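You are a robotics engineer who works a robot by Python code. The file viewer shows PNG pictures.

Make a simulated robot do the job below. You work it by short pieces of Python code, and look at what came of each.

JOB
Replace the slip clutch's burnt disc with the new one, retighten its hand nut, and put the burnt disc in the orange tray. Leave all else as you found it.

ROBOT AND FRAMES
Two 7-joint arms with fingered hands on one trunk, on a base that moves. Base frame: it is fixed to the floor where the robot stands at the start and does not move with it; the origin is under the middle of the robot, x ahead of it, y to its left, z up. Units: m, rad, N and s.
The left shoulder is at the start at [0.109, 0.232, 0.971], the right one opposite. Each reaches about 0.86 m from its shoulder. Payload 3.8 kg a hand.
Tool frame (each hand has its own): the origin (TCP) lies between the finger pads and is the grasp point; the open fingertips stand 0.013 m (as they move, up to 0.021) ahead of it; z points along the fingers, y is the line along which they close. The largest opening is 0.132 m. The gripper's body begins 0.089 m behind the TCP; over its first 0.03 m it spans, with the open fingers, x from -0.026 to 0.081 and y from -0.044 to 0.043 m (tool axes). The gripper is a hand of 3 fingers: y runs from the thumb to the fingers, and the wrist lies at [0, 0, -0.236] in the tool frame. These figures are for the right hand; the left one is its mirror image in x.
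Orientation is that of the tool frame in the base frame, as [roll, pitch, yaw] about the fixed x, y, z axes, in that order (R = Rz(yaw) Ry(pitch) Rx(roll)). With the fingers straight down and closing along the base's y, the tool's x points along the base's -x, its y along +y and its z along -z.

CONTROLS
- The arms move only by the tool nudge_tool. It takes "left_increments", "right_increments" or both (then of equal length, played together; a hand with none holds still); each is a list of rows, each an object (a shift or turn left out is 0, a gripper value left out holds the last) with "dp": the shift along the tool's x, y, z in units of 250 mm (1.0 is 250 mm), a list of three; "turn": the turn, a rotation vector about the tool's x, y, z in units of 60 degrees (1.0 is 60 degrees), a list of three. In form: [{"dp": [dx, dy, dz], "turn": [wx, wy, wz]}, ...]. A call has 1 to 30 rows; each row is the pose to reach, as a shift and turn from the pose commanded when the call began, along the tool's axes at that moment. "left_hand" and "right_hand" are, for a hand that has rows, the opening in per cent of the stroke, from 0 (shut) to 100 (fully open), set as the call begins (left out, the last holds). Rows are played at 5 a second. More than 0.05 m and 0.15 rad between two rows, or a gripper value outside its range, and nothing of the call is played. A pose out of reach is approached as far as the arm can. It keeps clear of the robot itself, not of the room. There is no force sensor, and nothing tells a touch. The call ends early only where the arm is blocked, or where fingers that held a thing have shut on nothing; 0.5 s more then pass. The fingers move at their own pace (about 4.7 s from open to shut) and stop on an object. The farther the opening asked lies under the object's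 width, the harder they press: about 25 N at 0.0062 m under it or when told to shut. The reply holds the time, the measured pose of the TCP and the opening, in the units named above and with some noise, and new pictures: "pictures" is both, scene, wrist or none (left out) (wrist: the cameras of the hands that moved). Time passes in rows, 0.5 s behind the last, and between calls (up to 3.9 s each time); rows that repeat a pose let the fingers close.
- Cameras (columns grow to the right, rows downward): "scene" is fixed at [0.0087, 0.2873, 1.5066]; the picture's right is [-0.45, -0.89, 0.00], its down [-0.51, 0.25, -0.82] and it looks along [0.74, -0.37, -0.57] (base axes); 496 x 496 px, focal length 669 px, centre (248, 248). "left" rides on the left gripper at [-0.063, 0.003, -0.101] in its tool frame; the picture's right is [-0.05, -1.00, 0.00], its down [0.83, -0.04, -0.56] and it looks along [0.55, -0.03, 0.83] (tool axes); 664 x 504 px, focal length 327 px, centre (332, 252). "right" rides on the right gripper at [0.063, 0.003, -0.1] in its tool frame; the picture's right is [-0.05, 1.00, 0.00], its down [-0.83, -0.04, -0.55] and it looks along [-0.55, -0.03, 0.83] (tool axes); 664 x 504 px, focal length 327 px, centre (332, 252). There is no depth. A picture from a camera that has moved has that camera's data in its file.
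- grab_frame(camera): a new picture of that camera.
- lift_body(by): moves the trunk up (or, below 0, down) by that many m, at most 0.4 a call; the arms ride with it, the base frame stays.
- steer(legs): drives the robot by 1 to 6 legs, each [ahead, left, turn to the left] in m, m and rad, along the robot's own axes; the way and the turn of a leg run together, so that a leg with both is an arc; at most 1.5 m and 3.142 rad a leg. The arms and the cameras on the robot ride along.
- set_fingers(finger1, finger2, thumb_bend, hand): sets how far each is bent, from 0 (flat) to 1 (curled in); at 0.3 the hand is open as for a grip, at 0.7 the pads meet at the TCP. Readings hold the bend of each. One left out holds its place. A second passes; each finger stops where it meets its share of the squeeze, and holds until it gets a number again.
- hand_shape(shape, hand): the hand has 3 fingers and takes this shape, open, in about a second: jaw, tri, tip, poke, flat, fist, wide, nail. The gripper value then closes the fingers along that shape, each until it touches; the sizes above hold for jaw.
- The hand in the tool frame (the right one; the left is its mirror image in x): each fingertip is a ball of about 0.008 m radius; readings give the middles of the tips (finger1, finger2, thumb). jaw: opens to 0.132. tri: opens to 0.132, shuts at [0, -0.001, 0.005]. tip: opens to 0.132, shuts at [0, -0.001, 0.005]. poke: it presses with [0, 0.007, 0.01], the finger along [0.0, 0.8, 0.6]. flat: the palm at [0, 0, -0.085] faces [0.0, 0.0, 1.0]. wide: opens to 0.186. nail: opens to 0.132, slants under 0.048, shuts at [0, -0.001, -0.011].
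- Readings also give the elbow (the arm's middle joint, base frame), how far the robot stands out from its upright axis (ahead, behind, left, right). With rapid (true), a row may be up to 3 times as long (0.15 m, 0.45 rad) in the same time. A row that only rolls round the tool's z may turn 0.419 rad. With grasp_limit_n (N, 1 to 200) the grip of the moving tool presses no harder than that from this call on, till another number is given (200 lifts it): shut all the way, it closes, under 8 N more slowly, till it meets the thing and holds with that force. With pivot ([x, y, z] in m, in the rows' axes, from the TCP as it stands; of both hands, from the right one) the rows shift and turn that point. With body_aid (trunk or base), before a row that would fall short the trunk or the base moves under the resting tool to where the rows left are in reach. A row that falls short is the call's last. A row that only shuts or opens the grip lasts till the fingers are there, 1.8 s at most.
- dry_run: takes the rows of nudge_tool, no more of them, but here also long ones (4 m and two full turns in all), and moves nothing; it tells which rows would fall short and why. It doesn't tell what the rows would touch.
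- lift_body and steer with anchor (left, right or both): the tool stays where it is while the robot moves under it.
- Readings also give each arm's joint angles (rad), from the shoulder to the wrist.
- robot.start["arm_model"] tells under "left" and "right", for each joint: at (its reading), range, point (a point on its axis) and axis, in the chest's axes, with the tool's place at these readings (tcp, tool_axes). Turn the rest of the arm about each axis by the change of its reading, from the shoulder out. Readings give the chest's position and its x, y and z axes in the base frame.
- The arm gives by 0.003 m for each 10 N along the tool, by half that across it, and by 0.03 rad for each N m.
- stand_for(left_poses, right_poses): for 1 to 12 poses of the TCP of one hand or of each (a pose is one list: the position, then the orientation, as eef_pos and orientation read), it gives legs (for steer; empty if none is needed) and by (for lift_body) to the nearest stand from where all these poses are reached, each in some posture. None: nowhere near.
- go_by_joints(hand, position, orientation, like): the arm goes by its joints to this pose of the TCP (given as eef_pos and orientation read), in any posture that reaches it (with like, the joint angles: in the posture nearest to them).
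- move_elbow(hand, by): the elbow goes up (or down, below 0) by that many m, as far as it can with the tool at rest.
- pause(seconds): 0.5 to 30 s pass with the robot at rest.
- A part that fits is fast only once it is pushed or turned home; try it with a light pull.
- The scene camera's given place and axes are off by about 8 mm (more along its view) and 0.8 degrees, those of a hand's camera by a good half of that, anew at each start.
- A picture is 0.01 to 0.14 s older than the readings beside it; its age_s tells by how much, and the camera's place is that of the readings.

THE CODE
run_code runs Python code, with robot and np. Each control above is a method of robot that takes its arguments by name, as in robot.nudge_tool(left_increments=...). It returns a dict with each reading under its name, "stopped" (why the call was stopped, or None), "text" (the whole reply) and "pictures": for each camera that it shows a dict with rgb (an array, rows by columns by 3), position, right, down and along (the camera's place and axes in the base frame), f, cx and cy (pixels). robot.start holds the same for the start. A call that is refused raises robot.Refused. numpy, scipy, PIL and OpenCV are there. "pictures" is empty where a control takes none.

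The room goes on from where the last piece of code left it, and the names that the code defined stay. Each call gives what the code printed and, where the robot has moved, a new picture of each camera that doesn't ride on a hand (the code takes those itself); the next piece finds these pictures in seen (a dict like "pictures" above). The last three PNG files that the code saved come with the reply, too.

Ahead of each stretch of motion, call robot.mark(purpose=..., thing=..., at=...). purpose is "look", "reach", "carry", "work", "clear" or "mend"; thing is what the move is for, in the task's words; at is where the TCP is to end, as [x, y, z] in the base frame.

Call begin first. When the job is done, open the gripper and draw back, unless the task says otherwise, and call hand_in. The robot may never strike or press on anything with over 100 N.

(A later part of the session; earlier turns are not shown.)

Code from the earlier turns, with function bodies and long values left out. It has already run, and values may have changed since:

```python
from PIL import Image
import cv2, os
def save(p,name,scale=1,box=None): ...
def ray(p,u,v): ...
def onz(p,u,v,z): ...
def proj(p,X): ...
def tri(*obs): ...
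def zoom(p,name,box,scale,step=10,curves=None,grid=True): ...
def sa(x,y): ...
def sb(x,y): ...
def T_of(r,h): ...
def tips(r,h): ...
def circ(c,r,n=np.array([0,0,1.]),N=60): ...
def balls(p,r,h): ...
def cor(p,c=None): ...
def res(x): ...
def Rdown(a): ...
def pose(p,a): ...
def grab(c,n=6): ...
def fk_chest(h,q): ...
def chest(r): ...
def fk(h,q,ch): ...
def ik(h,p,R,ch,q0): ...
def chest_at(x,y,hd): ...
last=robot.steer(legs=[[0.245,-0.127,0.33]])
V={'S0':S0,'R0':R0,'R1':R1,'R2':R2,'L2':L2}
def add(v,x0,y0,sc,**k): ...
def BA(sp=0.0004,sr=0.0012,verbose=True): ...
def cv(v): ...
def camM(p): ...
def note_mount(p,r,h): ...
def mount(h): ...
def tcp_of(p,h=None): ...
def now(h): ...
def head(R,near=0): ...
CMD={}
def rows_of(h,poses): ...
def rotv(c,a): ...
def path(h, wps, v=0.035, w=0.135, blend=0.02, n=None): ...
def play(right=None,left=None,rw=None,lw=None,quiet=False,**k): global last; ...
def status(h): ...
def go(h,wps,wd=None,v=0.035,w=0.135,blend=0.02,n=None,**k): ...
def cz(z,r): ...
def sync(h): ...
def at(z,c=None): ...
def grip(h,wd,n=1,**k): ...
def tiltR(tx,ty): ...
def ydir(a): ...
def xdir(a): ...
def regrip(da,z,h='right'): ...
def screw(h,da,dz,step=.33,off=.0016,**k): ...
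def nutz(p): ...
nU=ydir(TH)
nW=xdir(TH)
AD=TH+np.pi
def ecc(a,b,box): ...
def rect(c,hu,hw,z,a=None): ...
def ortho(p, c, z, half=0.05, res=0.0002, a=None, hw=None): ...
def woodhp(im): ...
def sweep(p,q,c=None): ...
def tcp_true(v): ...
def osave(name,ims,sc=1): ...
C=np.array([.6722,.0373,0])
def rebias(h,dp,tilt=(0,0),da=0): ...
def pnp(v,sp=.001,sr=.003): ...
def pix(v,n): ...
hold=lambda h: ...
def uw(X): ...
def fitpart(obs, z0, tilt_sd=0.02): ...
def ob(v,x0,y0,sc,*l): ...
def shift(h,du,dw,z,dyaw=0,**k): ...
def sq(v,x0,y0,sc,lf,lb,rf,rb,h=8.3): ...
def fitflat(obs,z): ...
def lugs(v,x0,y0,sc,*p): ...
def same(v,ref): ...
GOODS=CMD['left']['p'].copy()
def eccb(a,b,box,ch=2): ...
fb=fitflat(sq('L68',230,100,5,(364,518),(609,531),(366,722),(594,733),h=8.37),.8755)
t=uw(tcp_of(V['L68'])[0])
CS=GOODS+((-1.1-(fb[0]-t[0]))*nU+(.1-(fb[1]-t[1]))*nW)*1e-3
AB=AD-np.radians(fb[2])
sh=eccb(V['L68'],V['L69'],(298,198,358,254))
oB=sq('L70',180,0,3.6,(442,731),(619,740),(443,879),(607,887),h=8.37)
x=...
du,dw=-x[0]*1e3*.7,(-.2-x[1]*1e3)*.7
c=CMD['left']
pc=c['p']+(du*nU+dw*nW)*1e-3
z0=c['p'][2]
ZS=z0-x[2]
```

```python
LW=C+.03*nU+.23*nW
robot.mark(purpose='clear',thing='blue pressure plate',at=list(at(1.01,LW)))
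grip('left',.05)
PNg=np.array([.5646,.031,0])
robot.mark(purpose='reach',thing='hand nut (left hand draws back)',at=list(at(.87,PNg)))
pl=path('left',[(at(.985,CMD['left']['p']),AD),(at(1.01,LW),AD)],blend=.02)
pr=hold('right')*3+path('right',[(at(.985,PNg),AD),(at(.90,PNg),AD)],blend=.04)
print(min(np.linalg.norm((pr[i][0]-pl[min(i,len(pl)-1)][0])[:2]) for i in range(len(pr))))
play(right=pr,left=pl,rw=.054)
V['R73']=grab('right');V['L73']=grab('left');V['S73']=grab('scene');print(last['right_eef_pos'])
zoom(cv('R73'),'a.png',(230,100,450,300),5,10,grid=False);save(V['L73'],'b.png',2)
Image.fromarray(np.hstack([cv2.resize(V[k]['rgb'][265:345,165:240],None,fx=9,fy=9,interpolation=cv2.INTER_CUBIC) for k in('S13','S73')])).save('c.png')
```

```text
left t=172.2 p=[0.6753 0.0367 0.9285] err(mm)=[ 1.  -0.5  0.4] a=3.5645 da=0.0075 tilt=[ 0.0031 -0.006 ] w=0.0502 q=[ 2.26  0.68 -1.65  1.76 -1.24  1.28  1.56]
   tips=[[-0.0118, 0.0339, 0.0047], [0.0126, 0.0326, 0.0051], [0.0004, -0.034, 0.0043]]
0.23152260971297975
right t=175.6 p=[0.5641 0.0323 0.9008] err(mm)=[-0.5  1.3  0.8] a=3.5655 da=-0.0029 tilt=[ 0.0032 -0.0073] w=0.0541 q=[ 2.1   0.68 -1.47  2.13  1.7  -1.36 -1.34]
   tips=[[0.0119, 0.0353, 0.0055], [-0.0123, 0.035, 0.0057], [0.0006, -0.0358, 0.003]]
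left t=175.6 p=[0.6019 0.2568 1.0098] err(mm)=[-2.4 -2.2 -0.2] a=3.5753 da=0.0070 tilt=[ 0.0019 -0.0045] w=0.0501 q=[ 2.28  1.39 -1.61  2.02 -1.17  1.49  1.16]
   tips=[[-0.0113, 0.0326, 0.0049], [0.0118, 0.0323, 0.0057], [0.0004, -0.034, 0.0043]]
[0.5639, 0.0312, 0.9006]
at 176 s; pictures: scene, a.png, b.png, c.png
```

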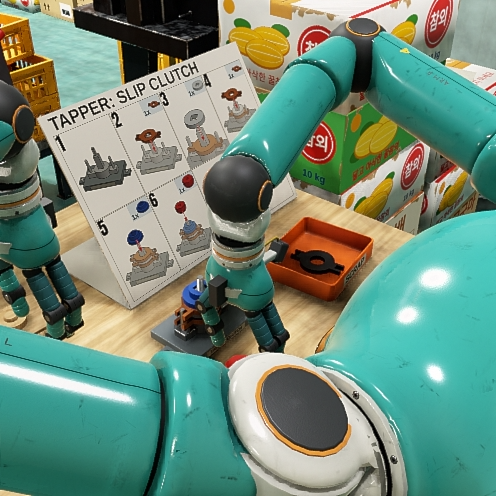

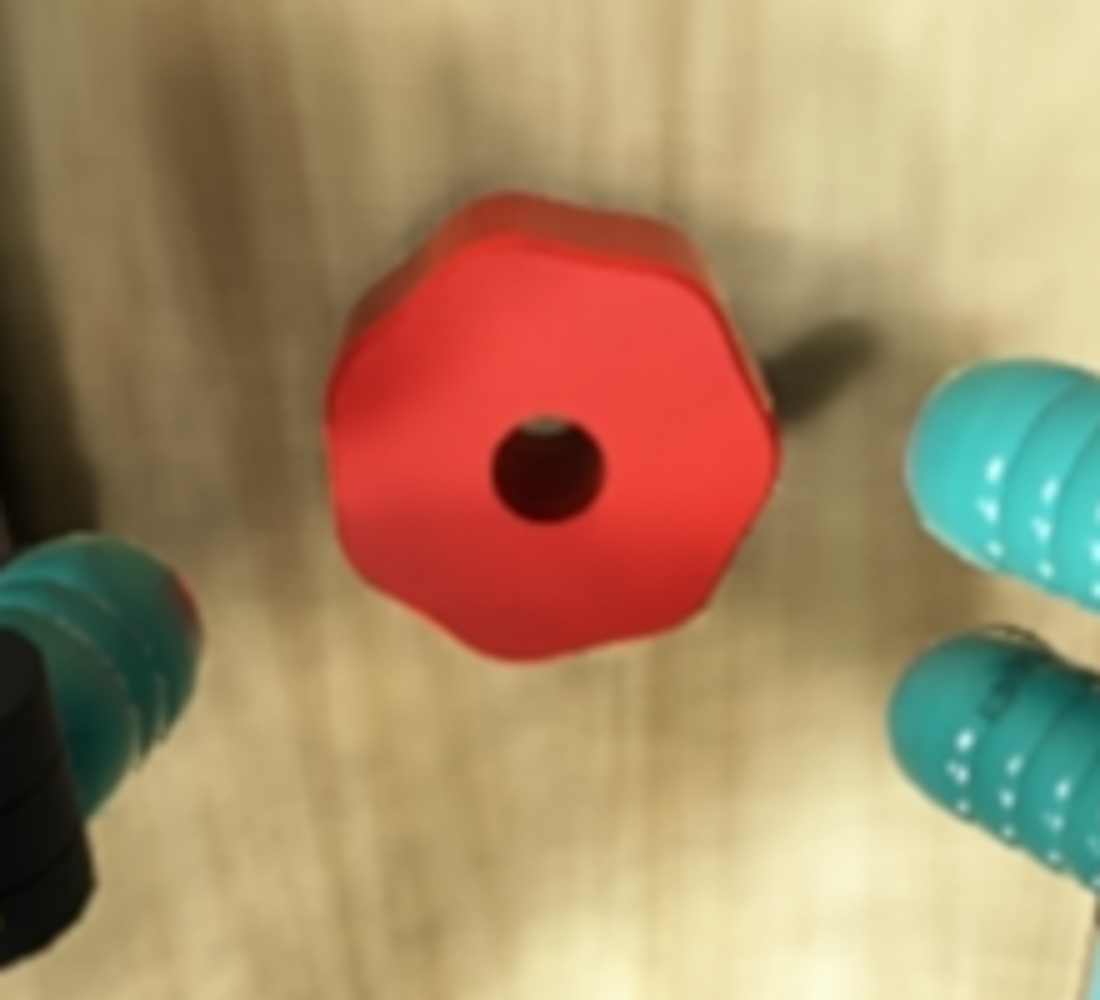

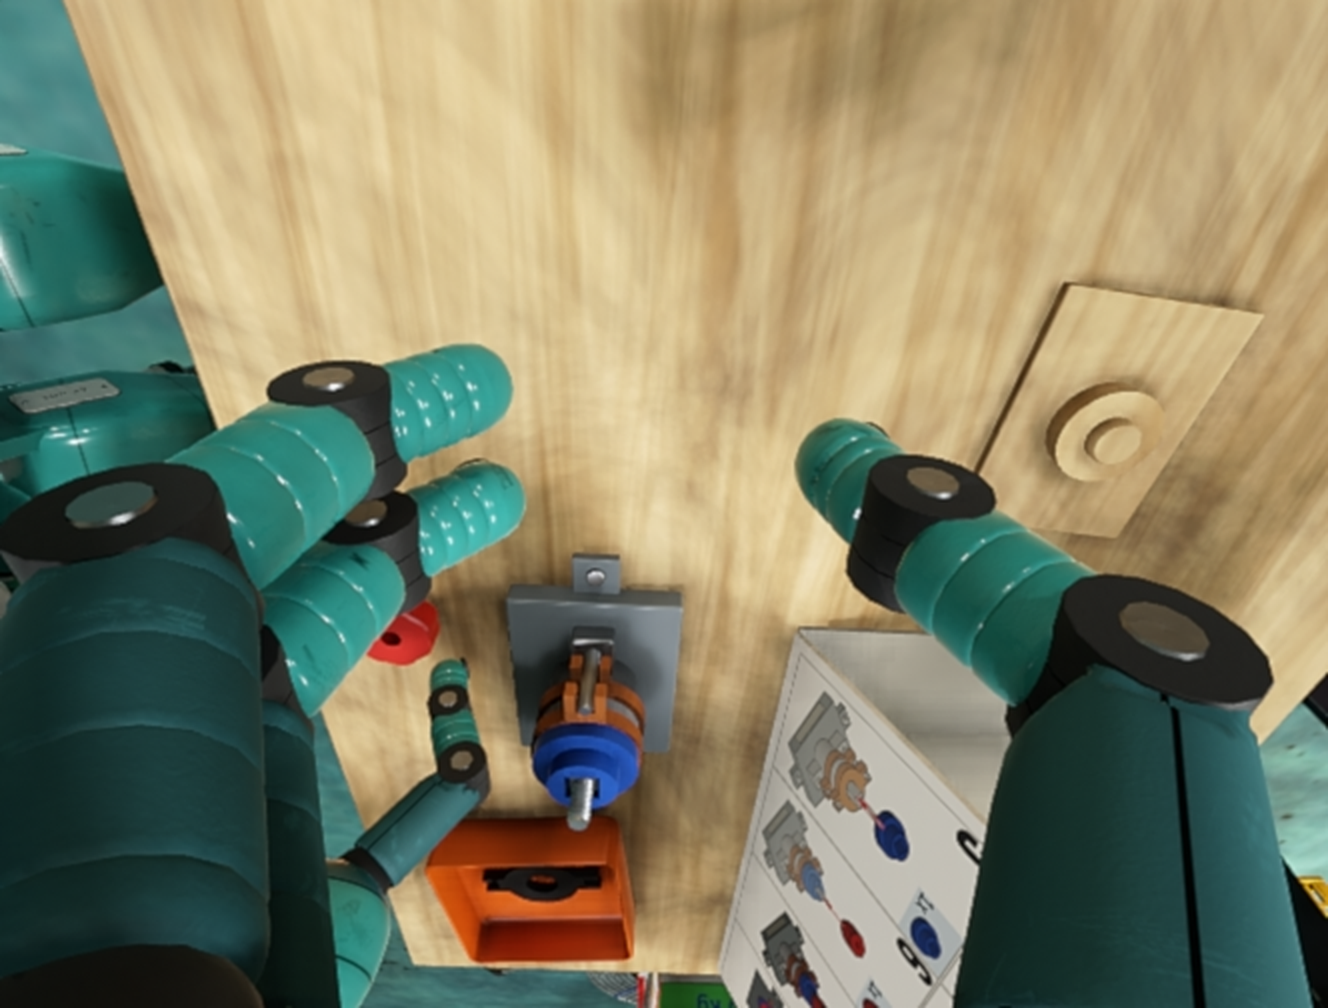

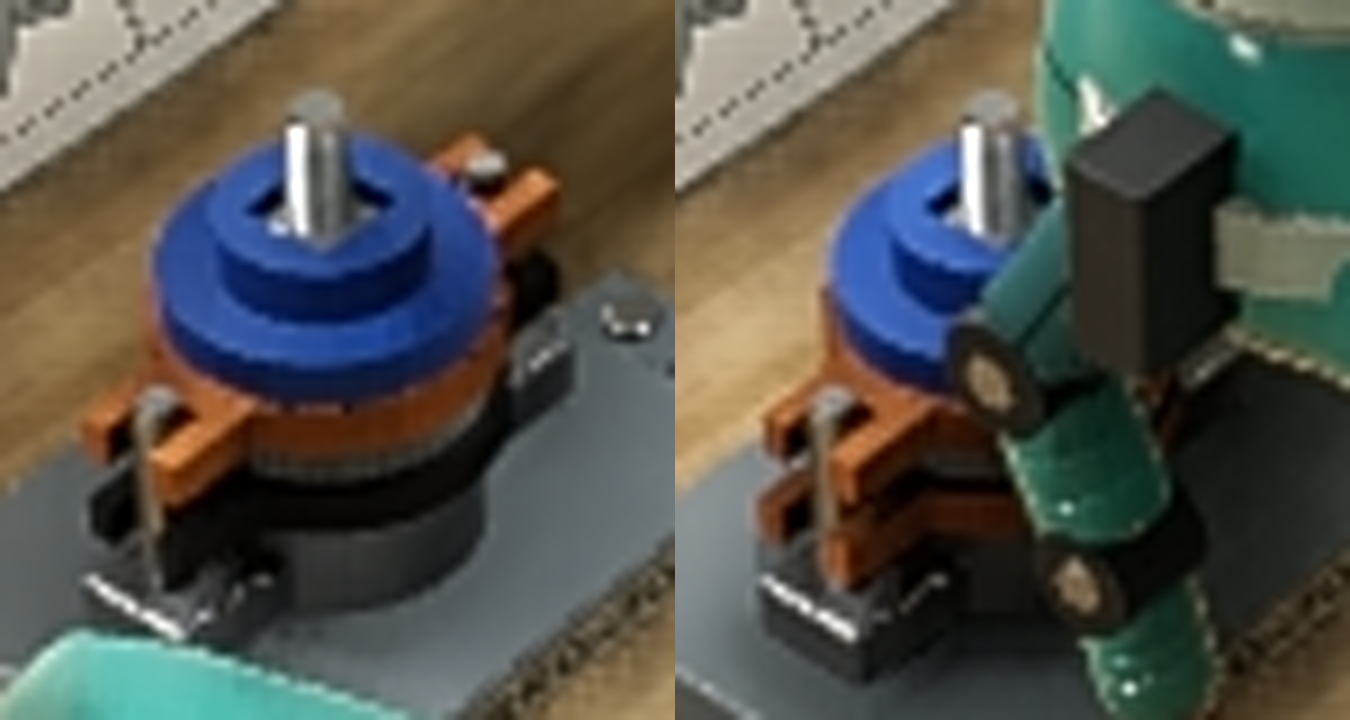

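```python
def intool(v,X):
    t,R=tcp_true(v);return (R.T@(X-t))*1e3
print('ref',intool('R13',onz(cv('R13'),220+497/4,40+762/4,tcp_true('R13')[0][2]+.0037)),intool('R8',onz(cv('R8'),180+657/4,20+851/4,.949)))
Xn=onz(cv('R73'),230+548/5,100+469/5,.8726);d=intool('R73',Xn);print(d)
c=CMD['right'];pc=c['p']+((d[0]-0)*xdir(AD)+(d[1]-1.0)*ydir(AD))*1e-3
assert np.abs(d[:2]).max()<4
go('right',[(at(.8685,pc),AD)],v=.012,wd=.048)
grip('right',0.0,grasp_limit_n=25)
assert .029<last['right_width']<.036
V['R74']=grab('right')
robot.mark(purpose='carry',thing='hand nut onto the stud',at=list(at(.951)))
A0=4.557;CN=C-.001*ydir(A0)
go('right',[(at(.985,pc),AD+.5),(at(.985,CN),A0),(at(.97,CN),A0)],v=.03,blend=.02)
V['R75']=grab('right');V['L75']=grab('left');V['S75']=grab('scene',10)
zoom(cv('R75'),'a.png',(180,20,510,320),4,10,grid=False);zoom(cv('L75'),'b.png',(220,265,380,485),6,10,grid=False)
zoom(cv('S75'),'c.png',(160,225,245,345),9,10,grid=False)
```

```text
ref [ 1.4471  2.2143 -3.7227] [-0.583   2.1876 -1.9216]
[ 1.9209  0.9739 28.1903]
right t=176.9 p=[0.5655 0.0311 0.8685] err(mm)=[0.1 1.8 0. ] a=3.5670 da=-0.0013 tilt=[ 0.002  -0.0055] w=0.0477 q=[ 2.05  0.66 -1.52  2.13  1.62 -1.34 -1.33]
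   tips=[[0.0119, 0.0311, 0.0049], [-0.0124, 0.0317, 0.0063], [0.0002, -0.0335, 0.0049]]
right t=178.1 p=[0.5657 0.031  0.8685] err(mm)=[ 0.2  1.8 -0. ] a=3.5668 da=-0.0016 tilt=[ 0.0026 -0.0052] w=0.0327 q=[ 2.05  0.66 -1.52  2.13  1.62 -1.34 -1.33]
   tips=[[0.0121, 0.0247, 0.0052], [-0.0121, 0.0252, 0.0044], [0.0, -0.0238, 0.0028]]
right t=180.6 p=[0.6697 0.0389 0.972 ] err(mm)=[-2.6  0.6  2. ] a=4.5562 da=-0.0008 tilt=[ 0.0039 -0.0074] w=0.0327 q=[ 2.07  0.79 -1.3   1.83  1.8  -1.59 -2.72]
   tips=[[0.0121, 0.0247, 0.0052], [-0.0121, 0.0252, 0.0044], [0.0, -0.0238, 0.0028]]
at 181 s; pictures: scene, a.png, b.png, c.png
```

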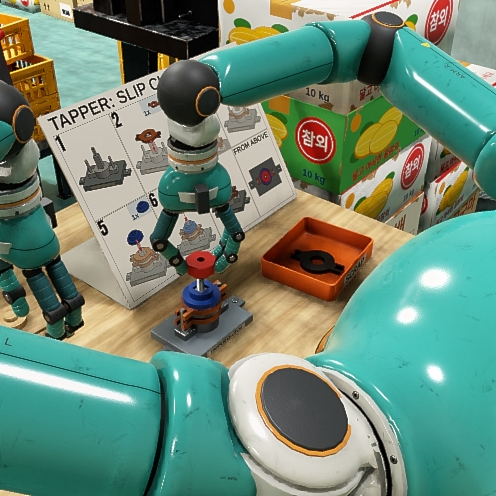

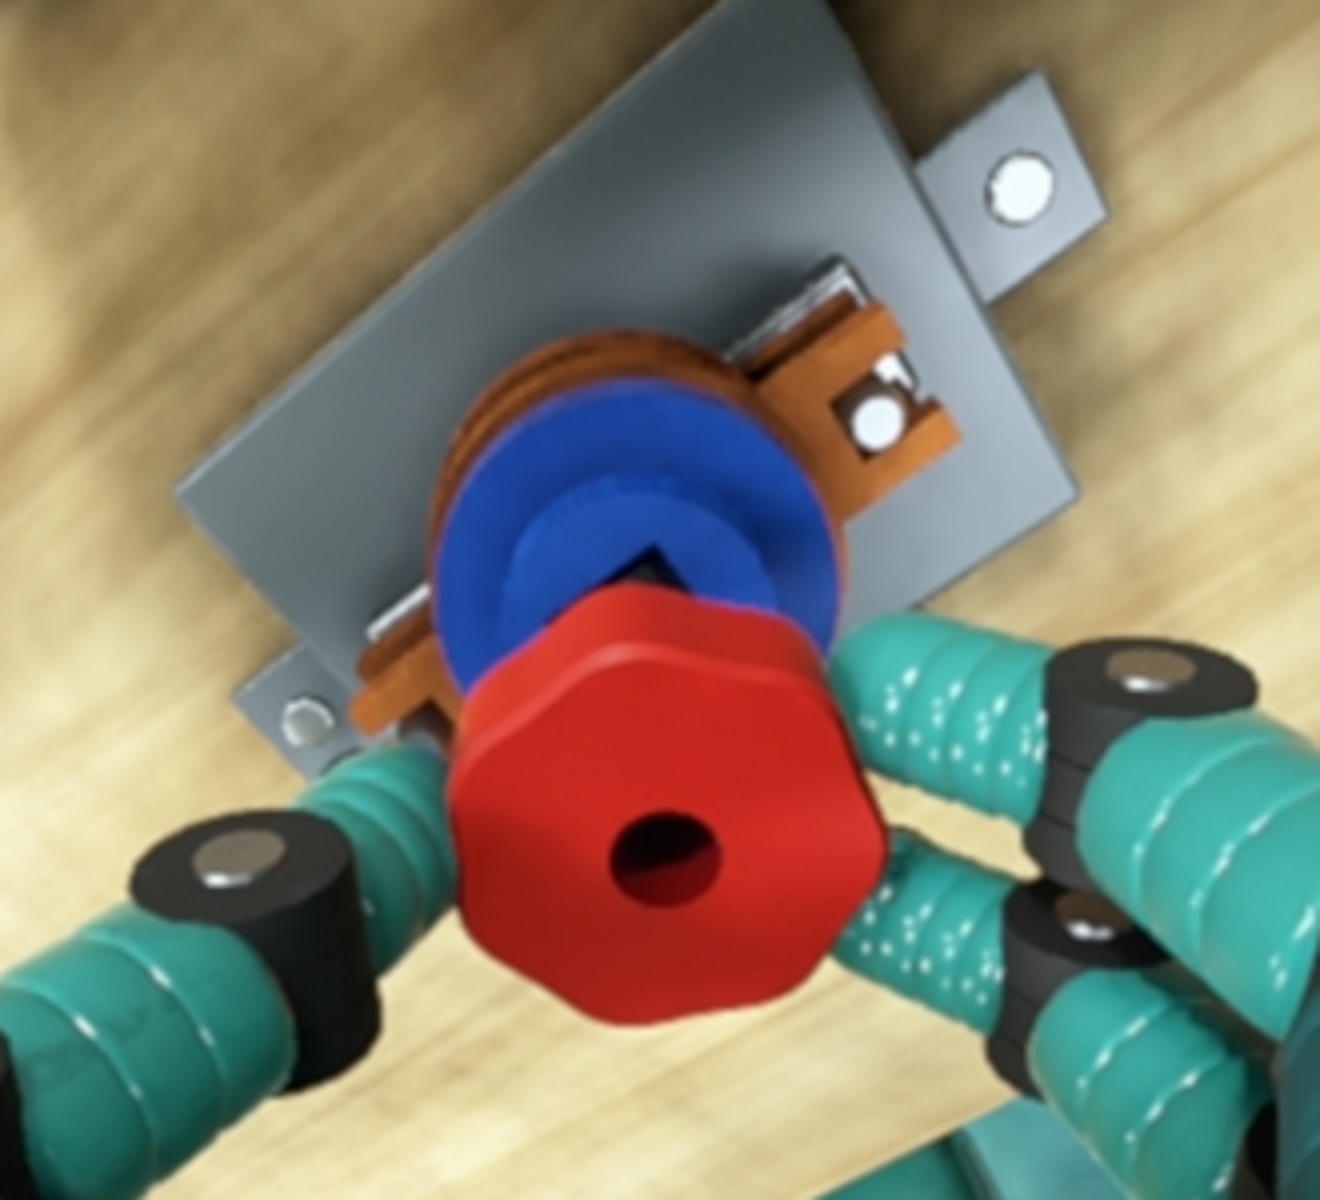

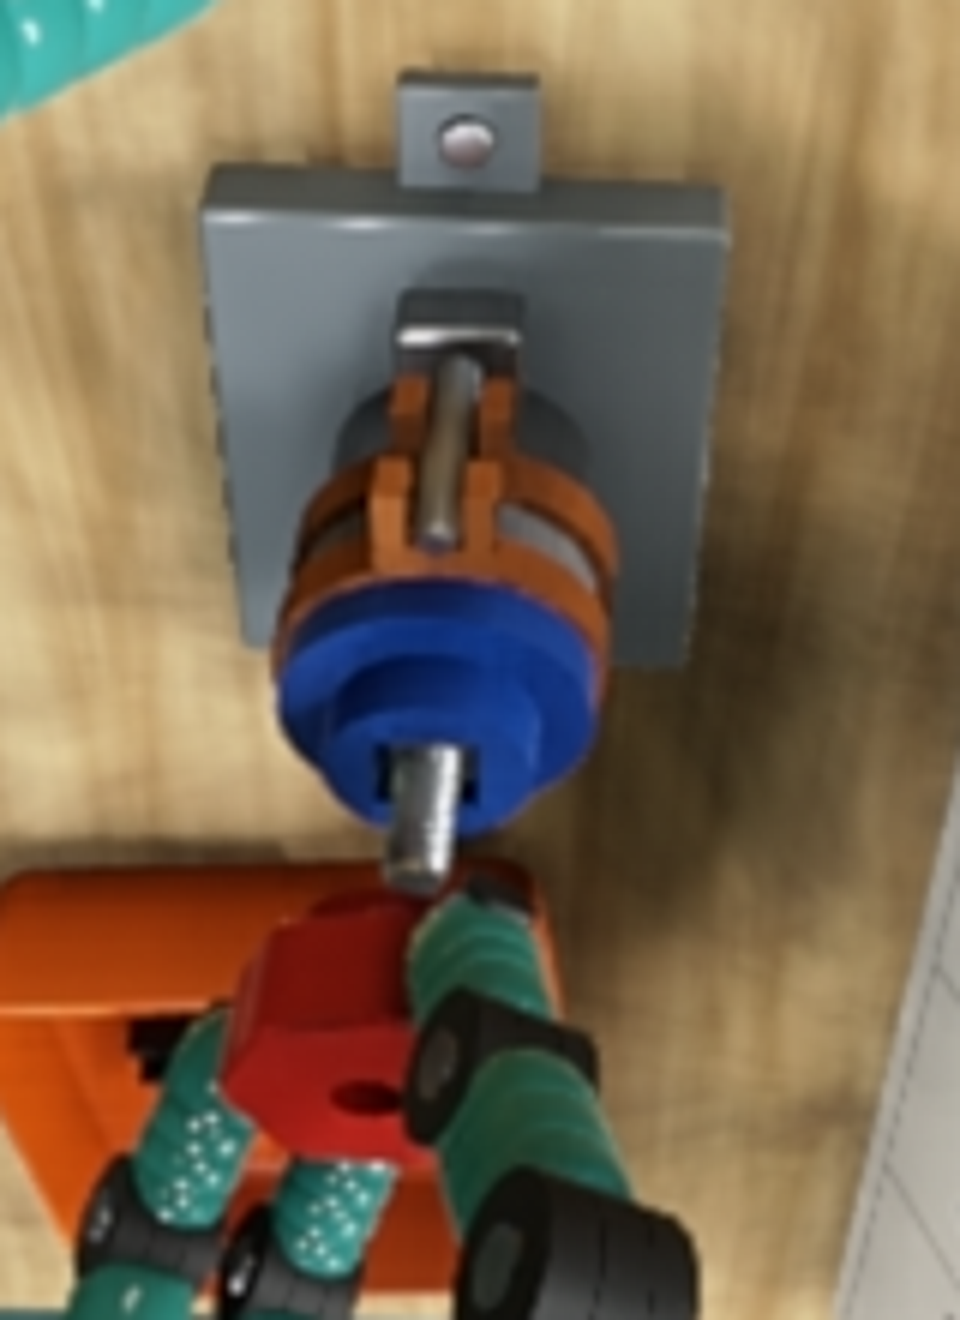

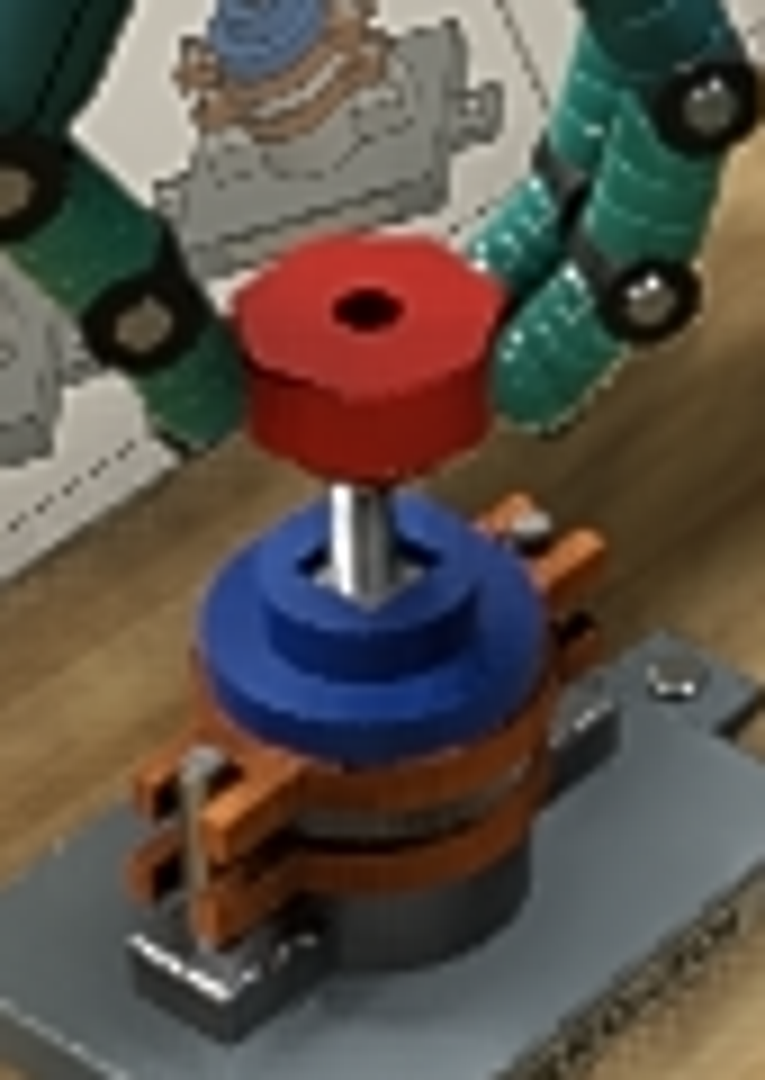

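```python
add('R75',180,20,4,BL=(174,493),FR=(1080,493),boltR=(1021,189),pinR=(877,424),boltL=(307,723));pnp('R75')
add('L75',220,265,6,FL=(201,212),BL=(730,237),FR=(244,645),BR=(684,667),boltL=(466,143),pinL=(435,541),stud=(413,880));pnp('L75')
X,e=tri((cv('R75'),180+665/4,20+859/4),(cv('L75'),220+367/6,265+1097/6),(cv('S75'),160+367/9,225+309/9));print(uw(X),e,intool('R75',X))
t,R=tcp_true('R75');print(uw(t),uw(CMD['right']['p']),R[:,2])
```

```text
R75 tcp [0.6703 0.0388 0.9714] tilt [ 0.002  -0.0078] da 0.9862 res [-0.2  0.  -0.2  0.9 -0.1 -0.2  0.1 -0.5  0.4 -0.1]
L75 tcp [0.6005 0.2569 1.0102] tilt [ 0.0002 -0.0054] da 0.0069 res [-0.1 -0.4 -0.8 -0.3  0.3  0.1  0.2 -0.   0.5  0.  -0.   0.1 -0.1  0.4]
[ -2.6767  -0.1212 975.8576] [0.0001, 0.0001, 0.0002] [-0.0447  2.8118 -4.436 ]
[ -1.0939   2.164  971.4012] [  0.5498   0.8353 970.    ] [ 0.002  -0.0078 -1.    ]
at 181 s; pictures: none, as the robot has not moved
```

```python
shift('right',2.6,0,.9618,v=.005)
V['R76']=grab('right');V['L76']=grab('left');V['S76']=grab('scene',10)
zoom(cv('R76'),'a.png',(180,20,510,320),4,10,grid=False);zoom(cv('L76'),'b.png',(220,265,380,485),6,10,grid=False)
zoom(cv('S76'),'c.png',(160,225,245,345),9,10,grid=False)
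```

```text
right t=182.0 p=[0.6738 0.0388 0.9624] err(mm)=[-0.9 -0.6  0.6] a=4.5546 da=-0.0024 tilt=[ 0.0035 -0.0078] w=0.0327 q=[ 2.07  0.79 -1.33  1.83  1.78 -1.56 -2.72]
   tips=[[0.0121, 0.0247, 0.0052], [-0.0125, 0.0247, 0.0051], [0.0, -0.0238, 0.0028]]
at 182 s; pictures: scene, a.png, b.png, c.png
```

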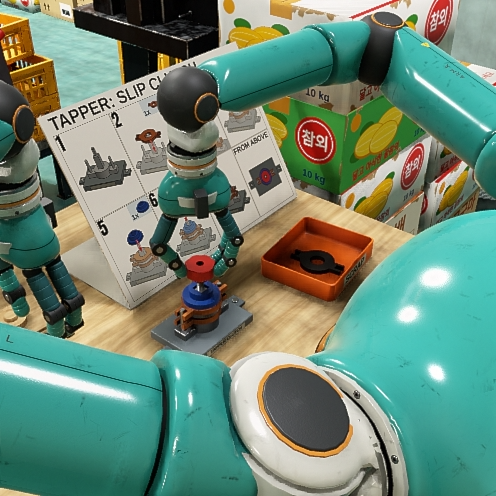

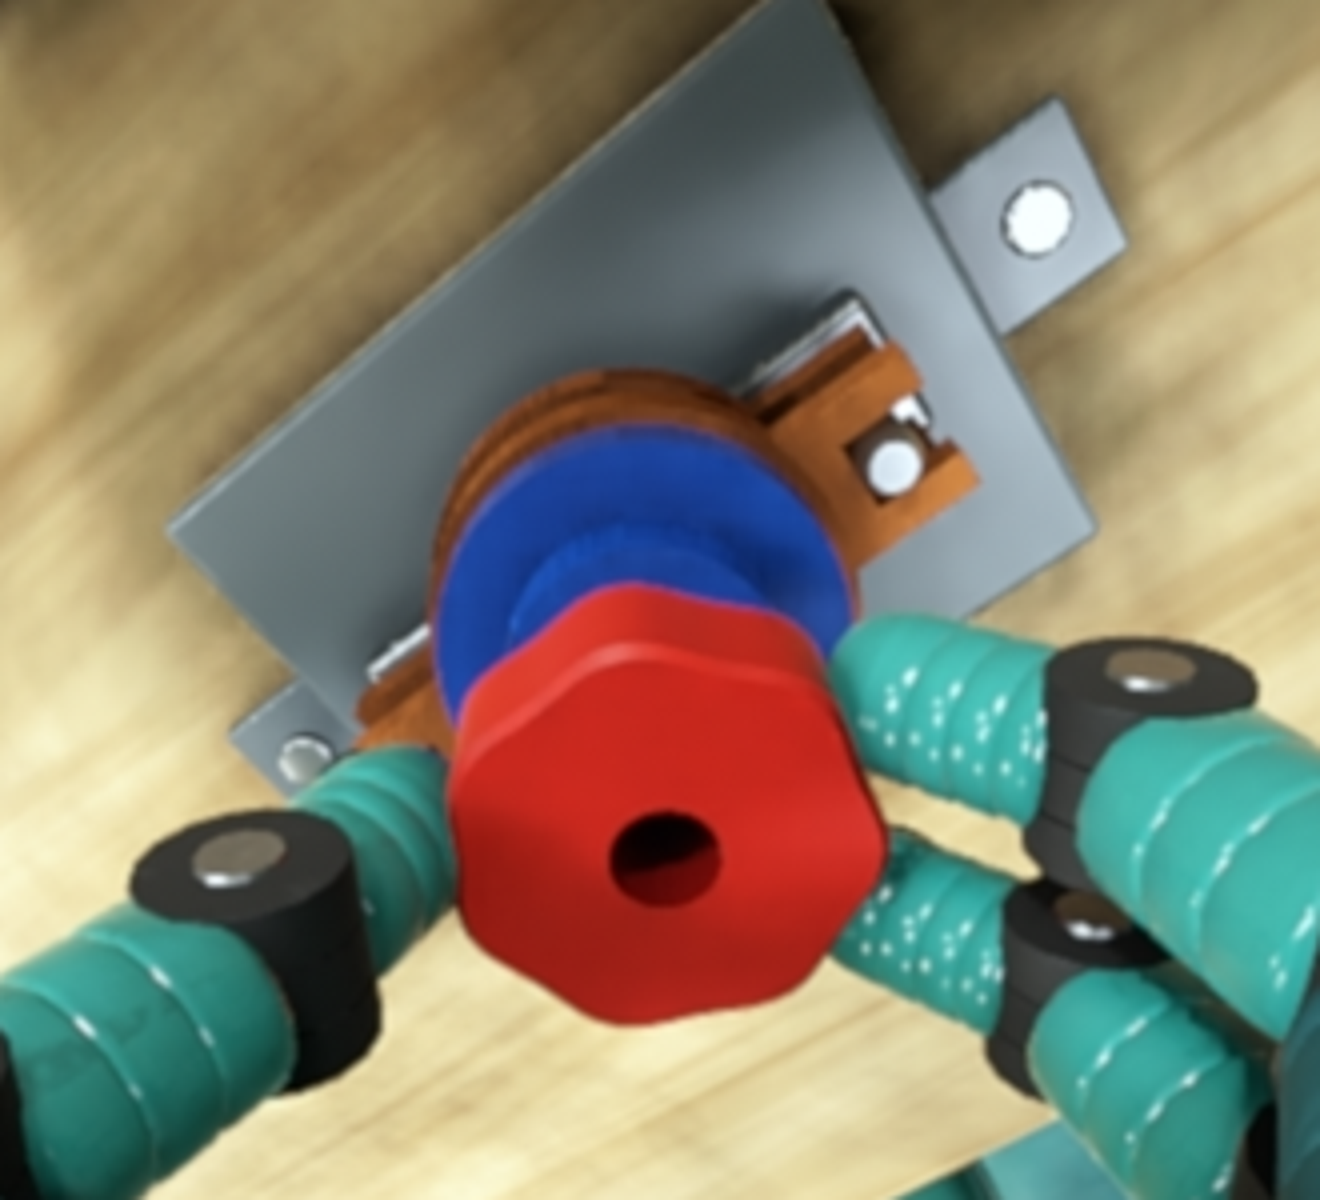

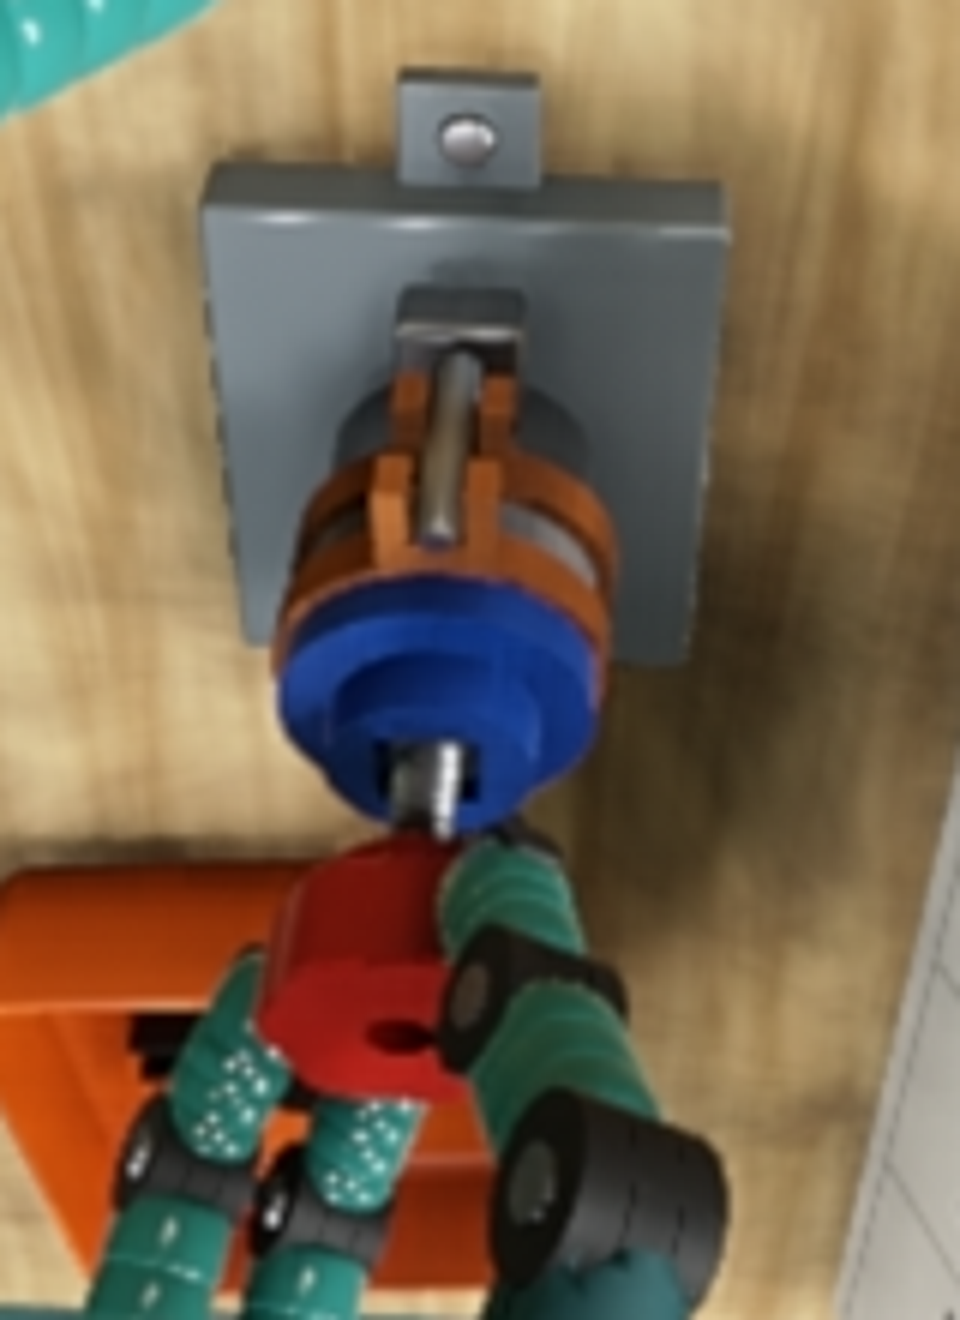

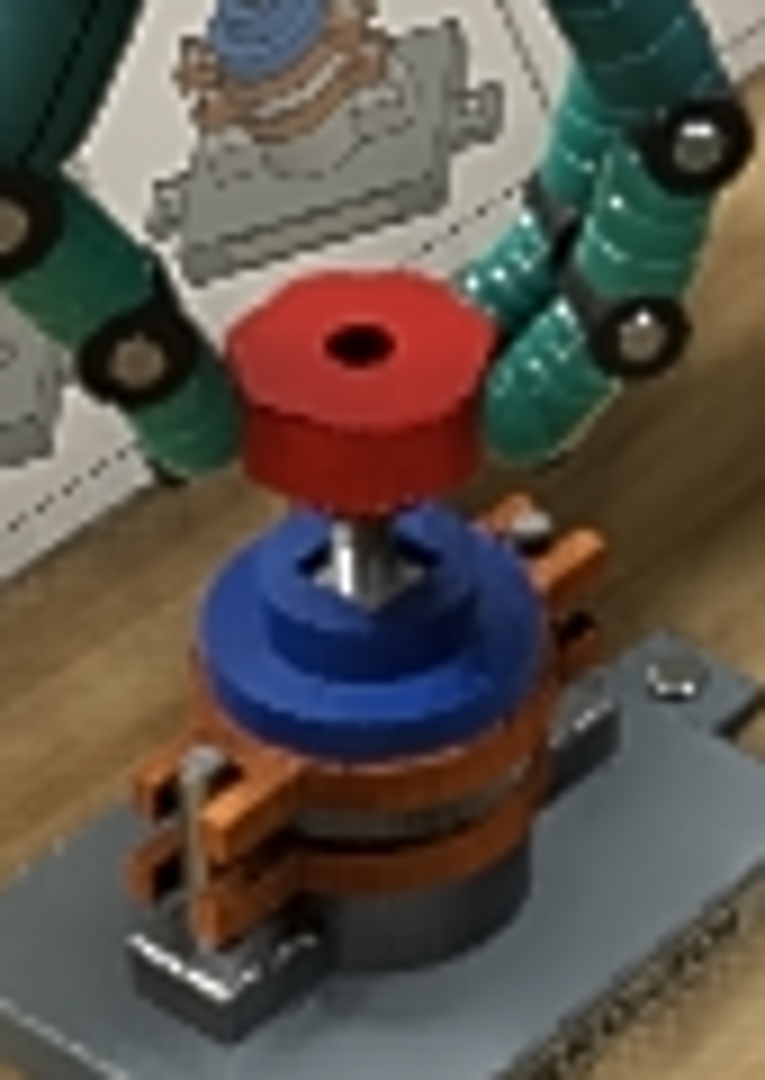

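```python
import inspect
add('R76',180,20,4,BL=(166,530),FR=(1099,530),boltR=(1038,219),pinR=(894,468),boltL=(305,761));pnp('R76')
add('L76',220,265,6,FL=(202,209),BL=(731,235),FR=(245,642),BR=(686,664),boltL=(467,140),pinL=(436,539));pnp('L76')
pr=(180+665/4, 20+859/4); pl=(220+399/6, 265+1037/6); ps=(160+358/9, 225+345/9)
X,e=tri((cv('R76'),pr),(cv('L76'),pl),(cv('S76'),ps)); print(X,e,uw(X))
X,e=tri((cv('R76'),pr),(cv('L76'),pl)); print(X,e,uw(X))
X,e=tri((cv('R76'),pr),(cv('S76'),ps)); print(X,e,uw(X))
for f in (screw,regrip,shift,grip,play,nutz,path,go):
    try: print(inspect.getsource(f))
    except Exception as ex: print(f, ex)
print(CMD)
```

```text
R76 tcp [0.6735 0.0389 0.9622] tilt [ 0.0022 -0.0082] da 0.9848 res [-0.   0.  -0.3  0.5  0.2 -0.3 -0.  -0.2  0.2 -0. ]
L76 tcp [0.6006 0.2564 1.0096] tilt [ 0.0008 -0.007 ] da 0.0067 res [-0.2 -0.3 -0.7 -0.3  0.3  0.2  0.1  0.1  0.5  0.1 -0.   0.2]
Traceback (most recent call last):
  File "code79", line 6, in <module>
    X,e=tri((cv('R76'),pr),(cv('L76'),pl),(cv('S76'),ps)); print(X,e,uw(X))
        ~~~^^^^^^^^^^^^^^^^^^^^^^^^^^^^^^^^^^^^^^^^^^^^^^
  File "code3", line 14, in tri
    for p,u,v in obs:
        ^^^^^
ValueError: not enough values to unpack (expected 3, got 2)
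at 182 s; pictures: none, as the robot has not moved
```

```python
X,e=tri((cv('R76'),*pr),(cv('L76'),*pl),(cv('S76'),*ps)); print(X,e,uw(X))
X,e=tri((cv('R76'),*pr),(cv('L76'),*pl)); print(X,e,uw(X))
X,e=tri((cv('R76'),*pr),(cv('S76'),*ps)); print(X,e,uw(X))
print(CMD)
zoom(V['R76'],'a.png',(180,20,510,320),3,50,grid=False)
zoom(V['L76'],'b.png',(220,265,380,485),4,50,grid=False)
zoom(V['S76'],'c.png',(160,225,245,345),8,50,grid=False)
```

```text
[0.6732 0.0363 0.9671] [0.0002, 0.0001, 0.0003] [  0.525   -1.3669 967.1434]
[0.6733 0.036  0.9672] [0.0, 0.0] [  0.4523  -1.5892 967.179 ]
[0.6733 0.0363 0.967 ] [0.0003, 0.0003] [  0.5579  -1.3513 967.0159]
{'left': {'p': array([0.6043, 0.2591, 1.01  ]), 'a': np.float64(3.568325655702407), 'R': array([[ 0.4139, -0.9103,  0.    ],
       [-0.9103, -0.4139,  0.    ],
       [ 0.    ,  0.    , -1.    ]])}, 'right': {'p': array([0.6747, 0.0394, 0.9618]), 'a': np.float64(4.5569999999999995), 'R': array([[ 0.988 , -0.1548,  0.    ],
       [-0.1548, -0.988 ,  0.    ],
       [ 0.    ,  0.    , -1.    ]])}}
at 182 s; pictures: a.png, b.png, c.png
```

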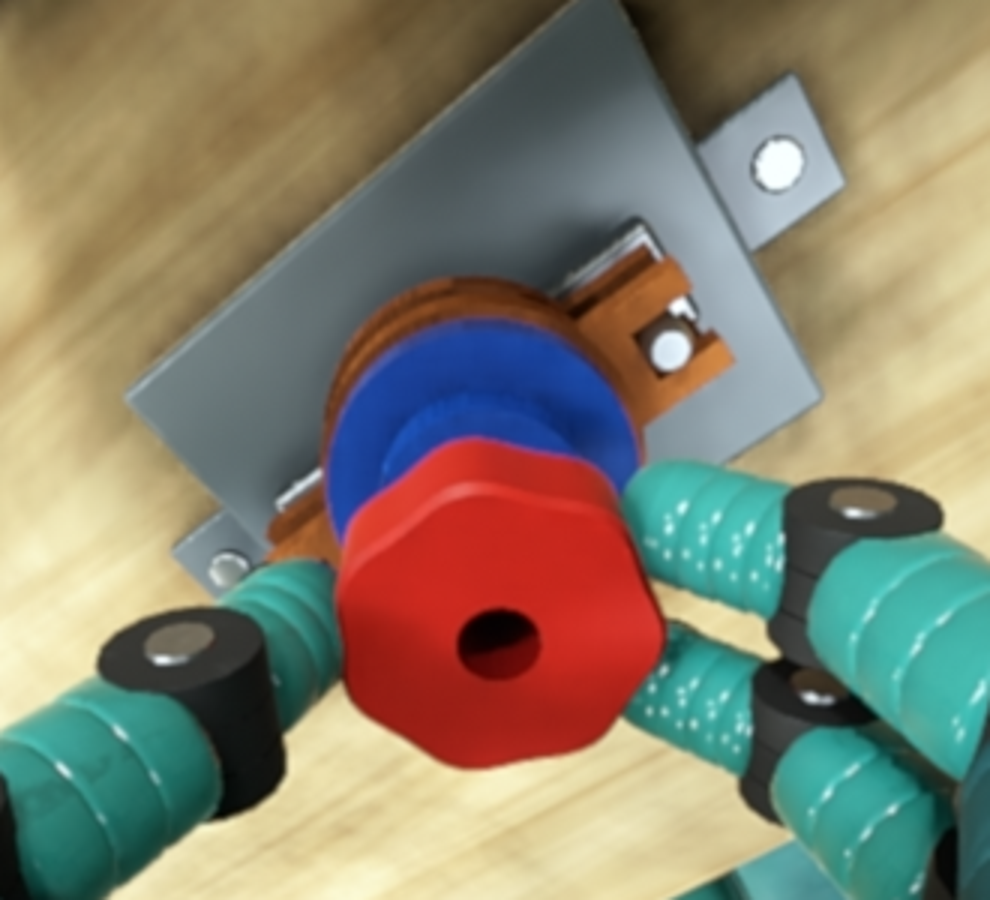

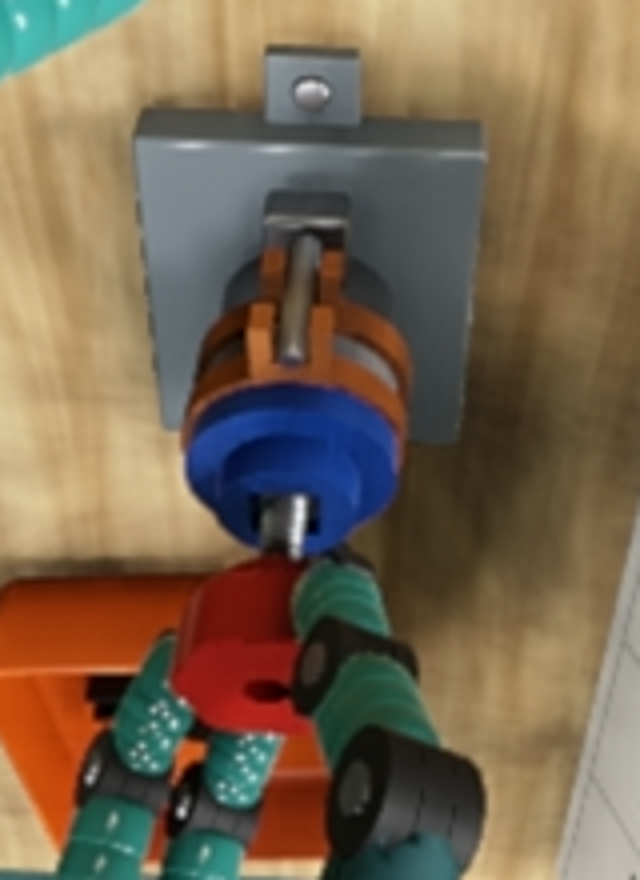

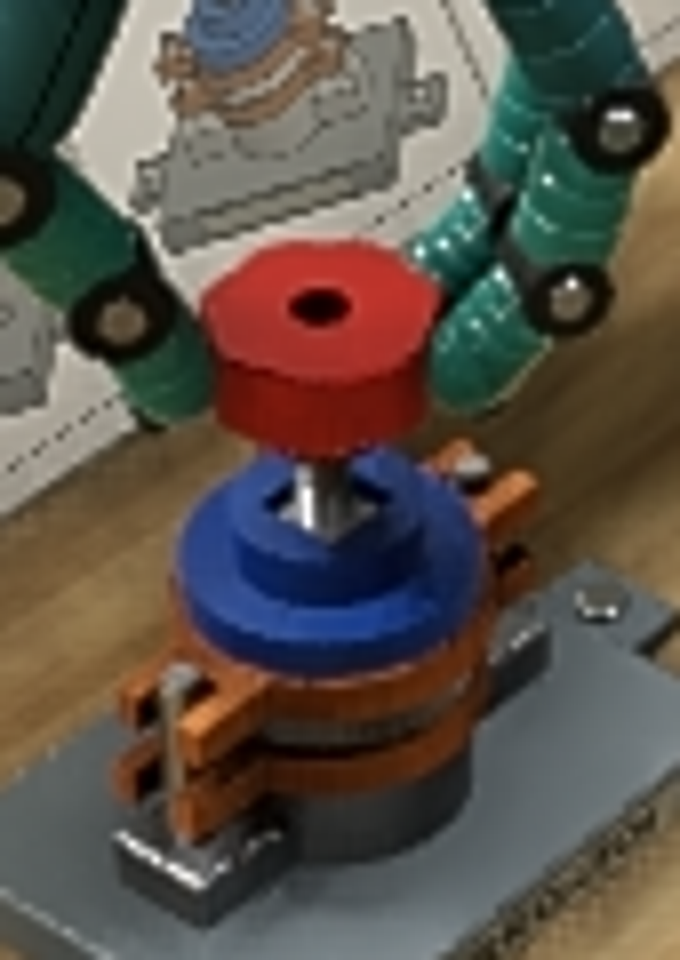

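```python
c=CMD['right'];p1=c['p']+(-0.4*nU+0.9*nW)*1e-3
robot.mark(purpose='carry',thing='hand nut',at=[float(p1[0]),float(p1[1]),0.9485])
go('right',[(at(0.9615,p1),c['a']),(at(0.956,p1),c['a'])],v=0.002,blend=0.0005)
V['R77']=grab('right',4);V['L77']=grab('left',4);V['S77']=grab('scene',4)
zoom(V['R77'],'a.png',(180,20,510,320),3,50,grid=False)
zoom(V['L77'],'b.png',(220,265,380,485),4,50,grid=False)
zoom(V['S77'],'c.png',(160,225,245,345),8,50,grid=False)
print(nutz(V['S76']),nutz(V['S77']))
```

```text
right t=183.3 p=[0.6729 0.04   0.9577] err(mm)=[-1.  -0.1  1.7] a=4.5540 da=-0.0030 tilt=[ 0.0036 -0.0094] w=0.0327 q=[ 2.06  0.79 -1.33  1.83  1.78 -1.56 -2.72]
   tips=[[0.0121, 0.0247, 0.0052], [-0.0125, 0.0247, 0.0051], [0.0, -0.0238, 0.0028]]
0.9677 0.9622
at 183 s; pictures: scene, a.png, b.png, c.png
```

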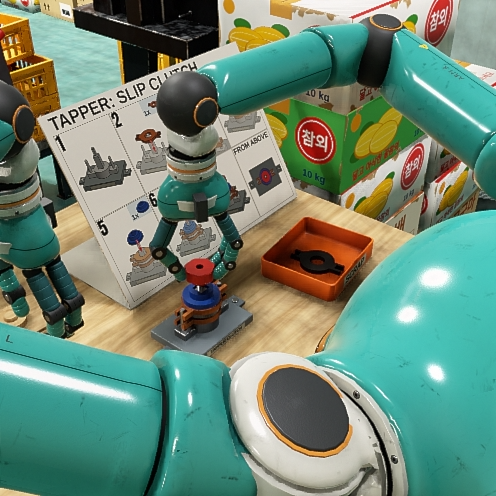

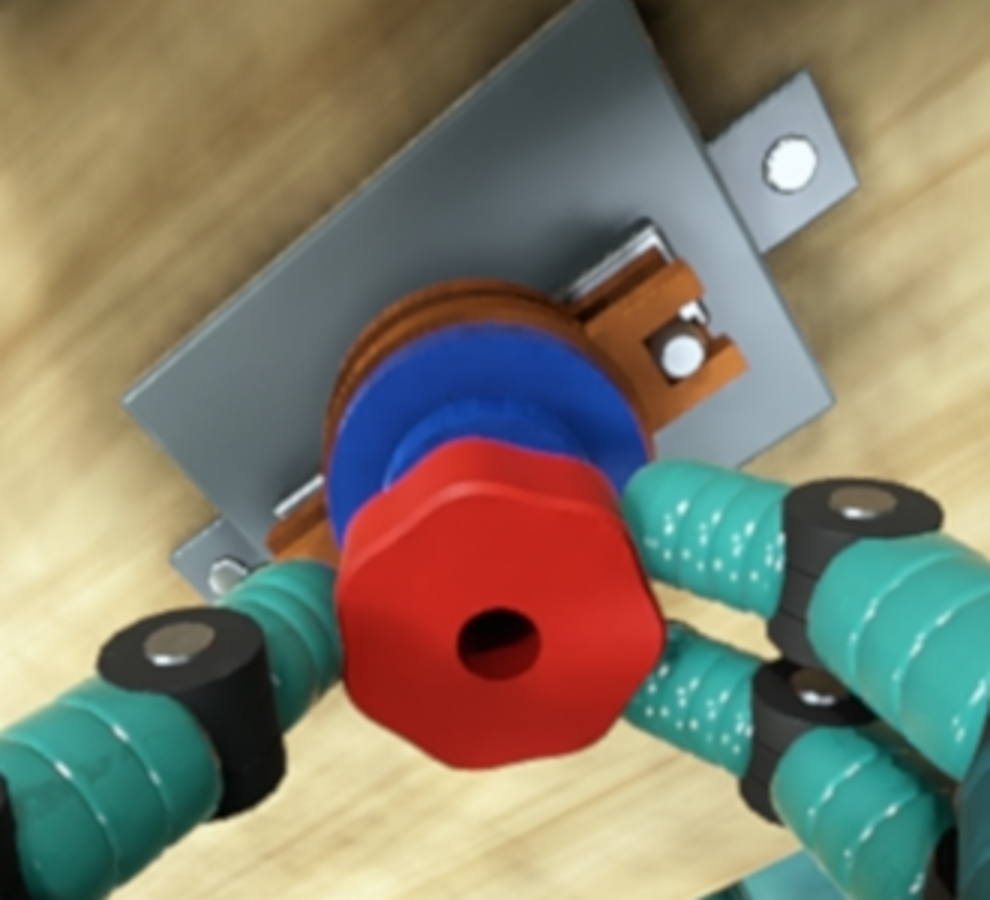

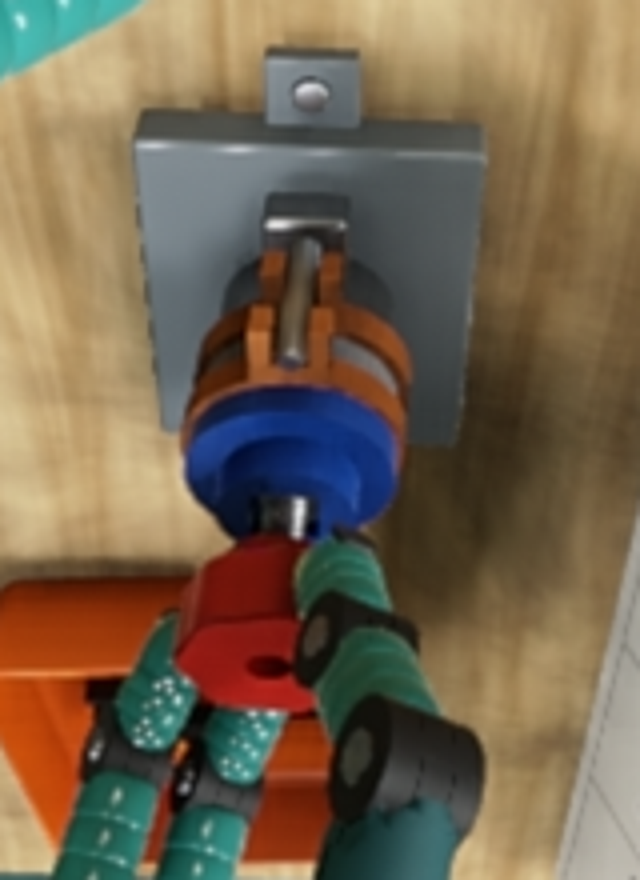

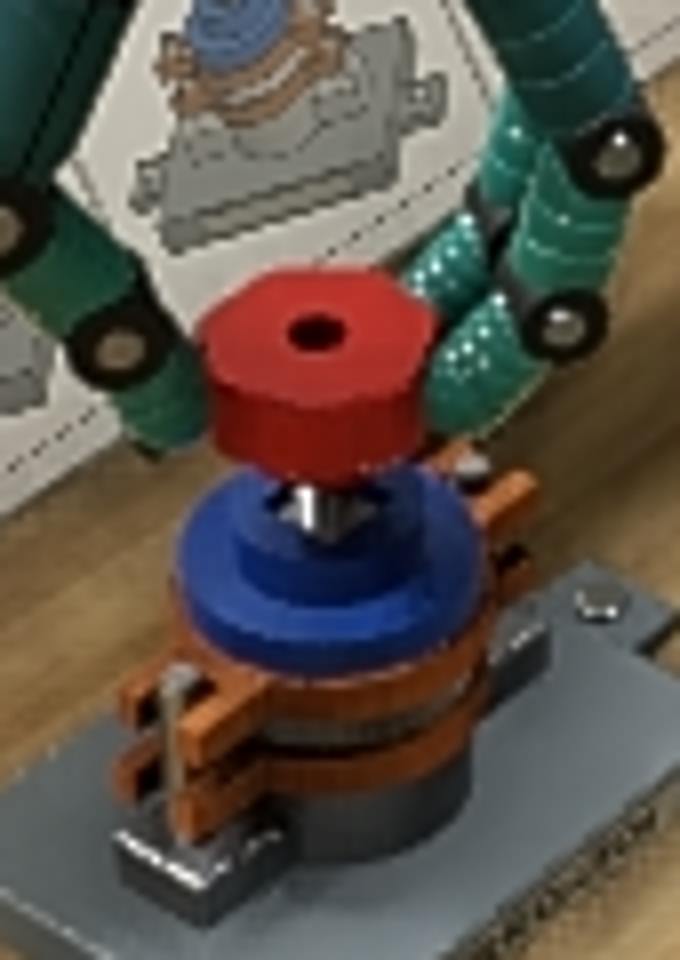

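```python
c=CMD['right']
go('right',[(at(0.9475,c['p']),c['a'])],v=0.003)
V['R78']=grab('right',4);V['L78']=grab('left',4);V['S78']=grab('scene',4)
zoom(V['R78'],'a.png',(180,20,510,320),3,50,grid=False)
zoom(V['L78'],'b.png',(220,265,380,485),4,50,grid=False)
zoom(V['S78'],'c.png',(160,225,245,345),8,50,grid=False)
print(nutz(V['S78']))
```

```text
right t=184.5 p=[0.6722 0.0394 0.9496] err(mm)=[-1.8 -0.6  2.1] a=4.5559 da=-0.0011 tilt=[ 0.0037 -0.009 ] w=0.0329 q=[ 2.05  0.78 -1.34  1.84  1.76 -1.55 -2.72]
   tips=[[0.0121, 0.0247, 0.0052], [-0.0125, 0.0247, 0.0051], [0.0, -0.0238, 0.0028]]
0.9543
at 185 s; pictures: scene, a.png, b.png, c.png
```

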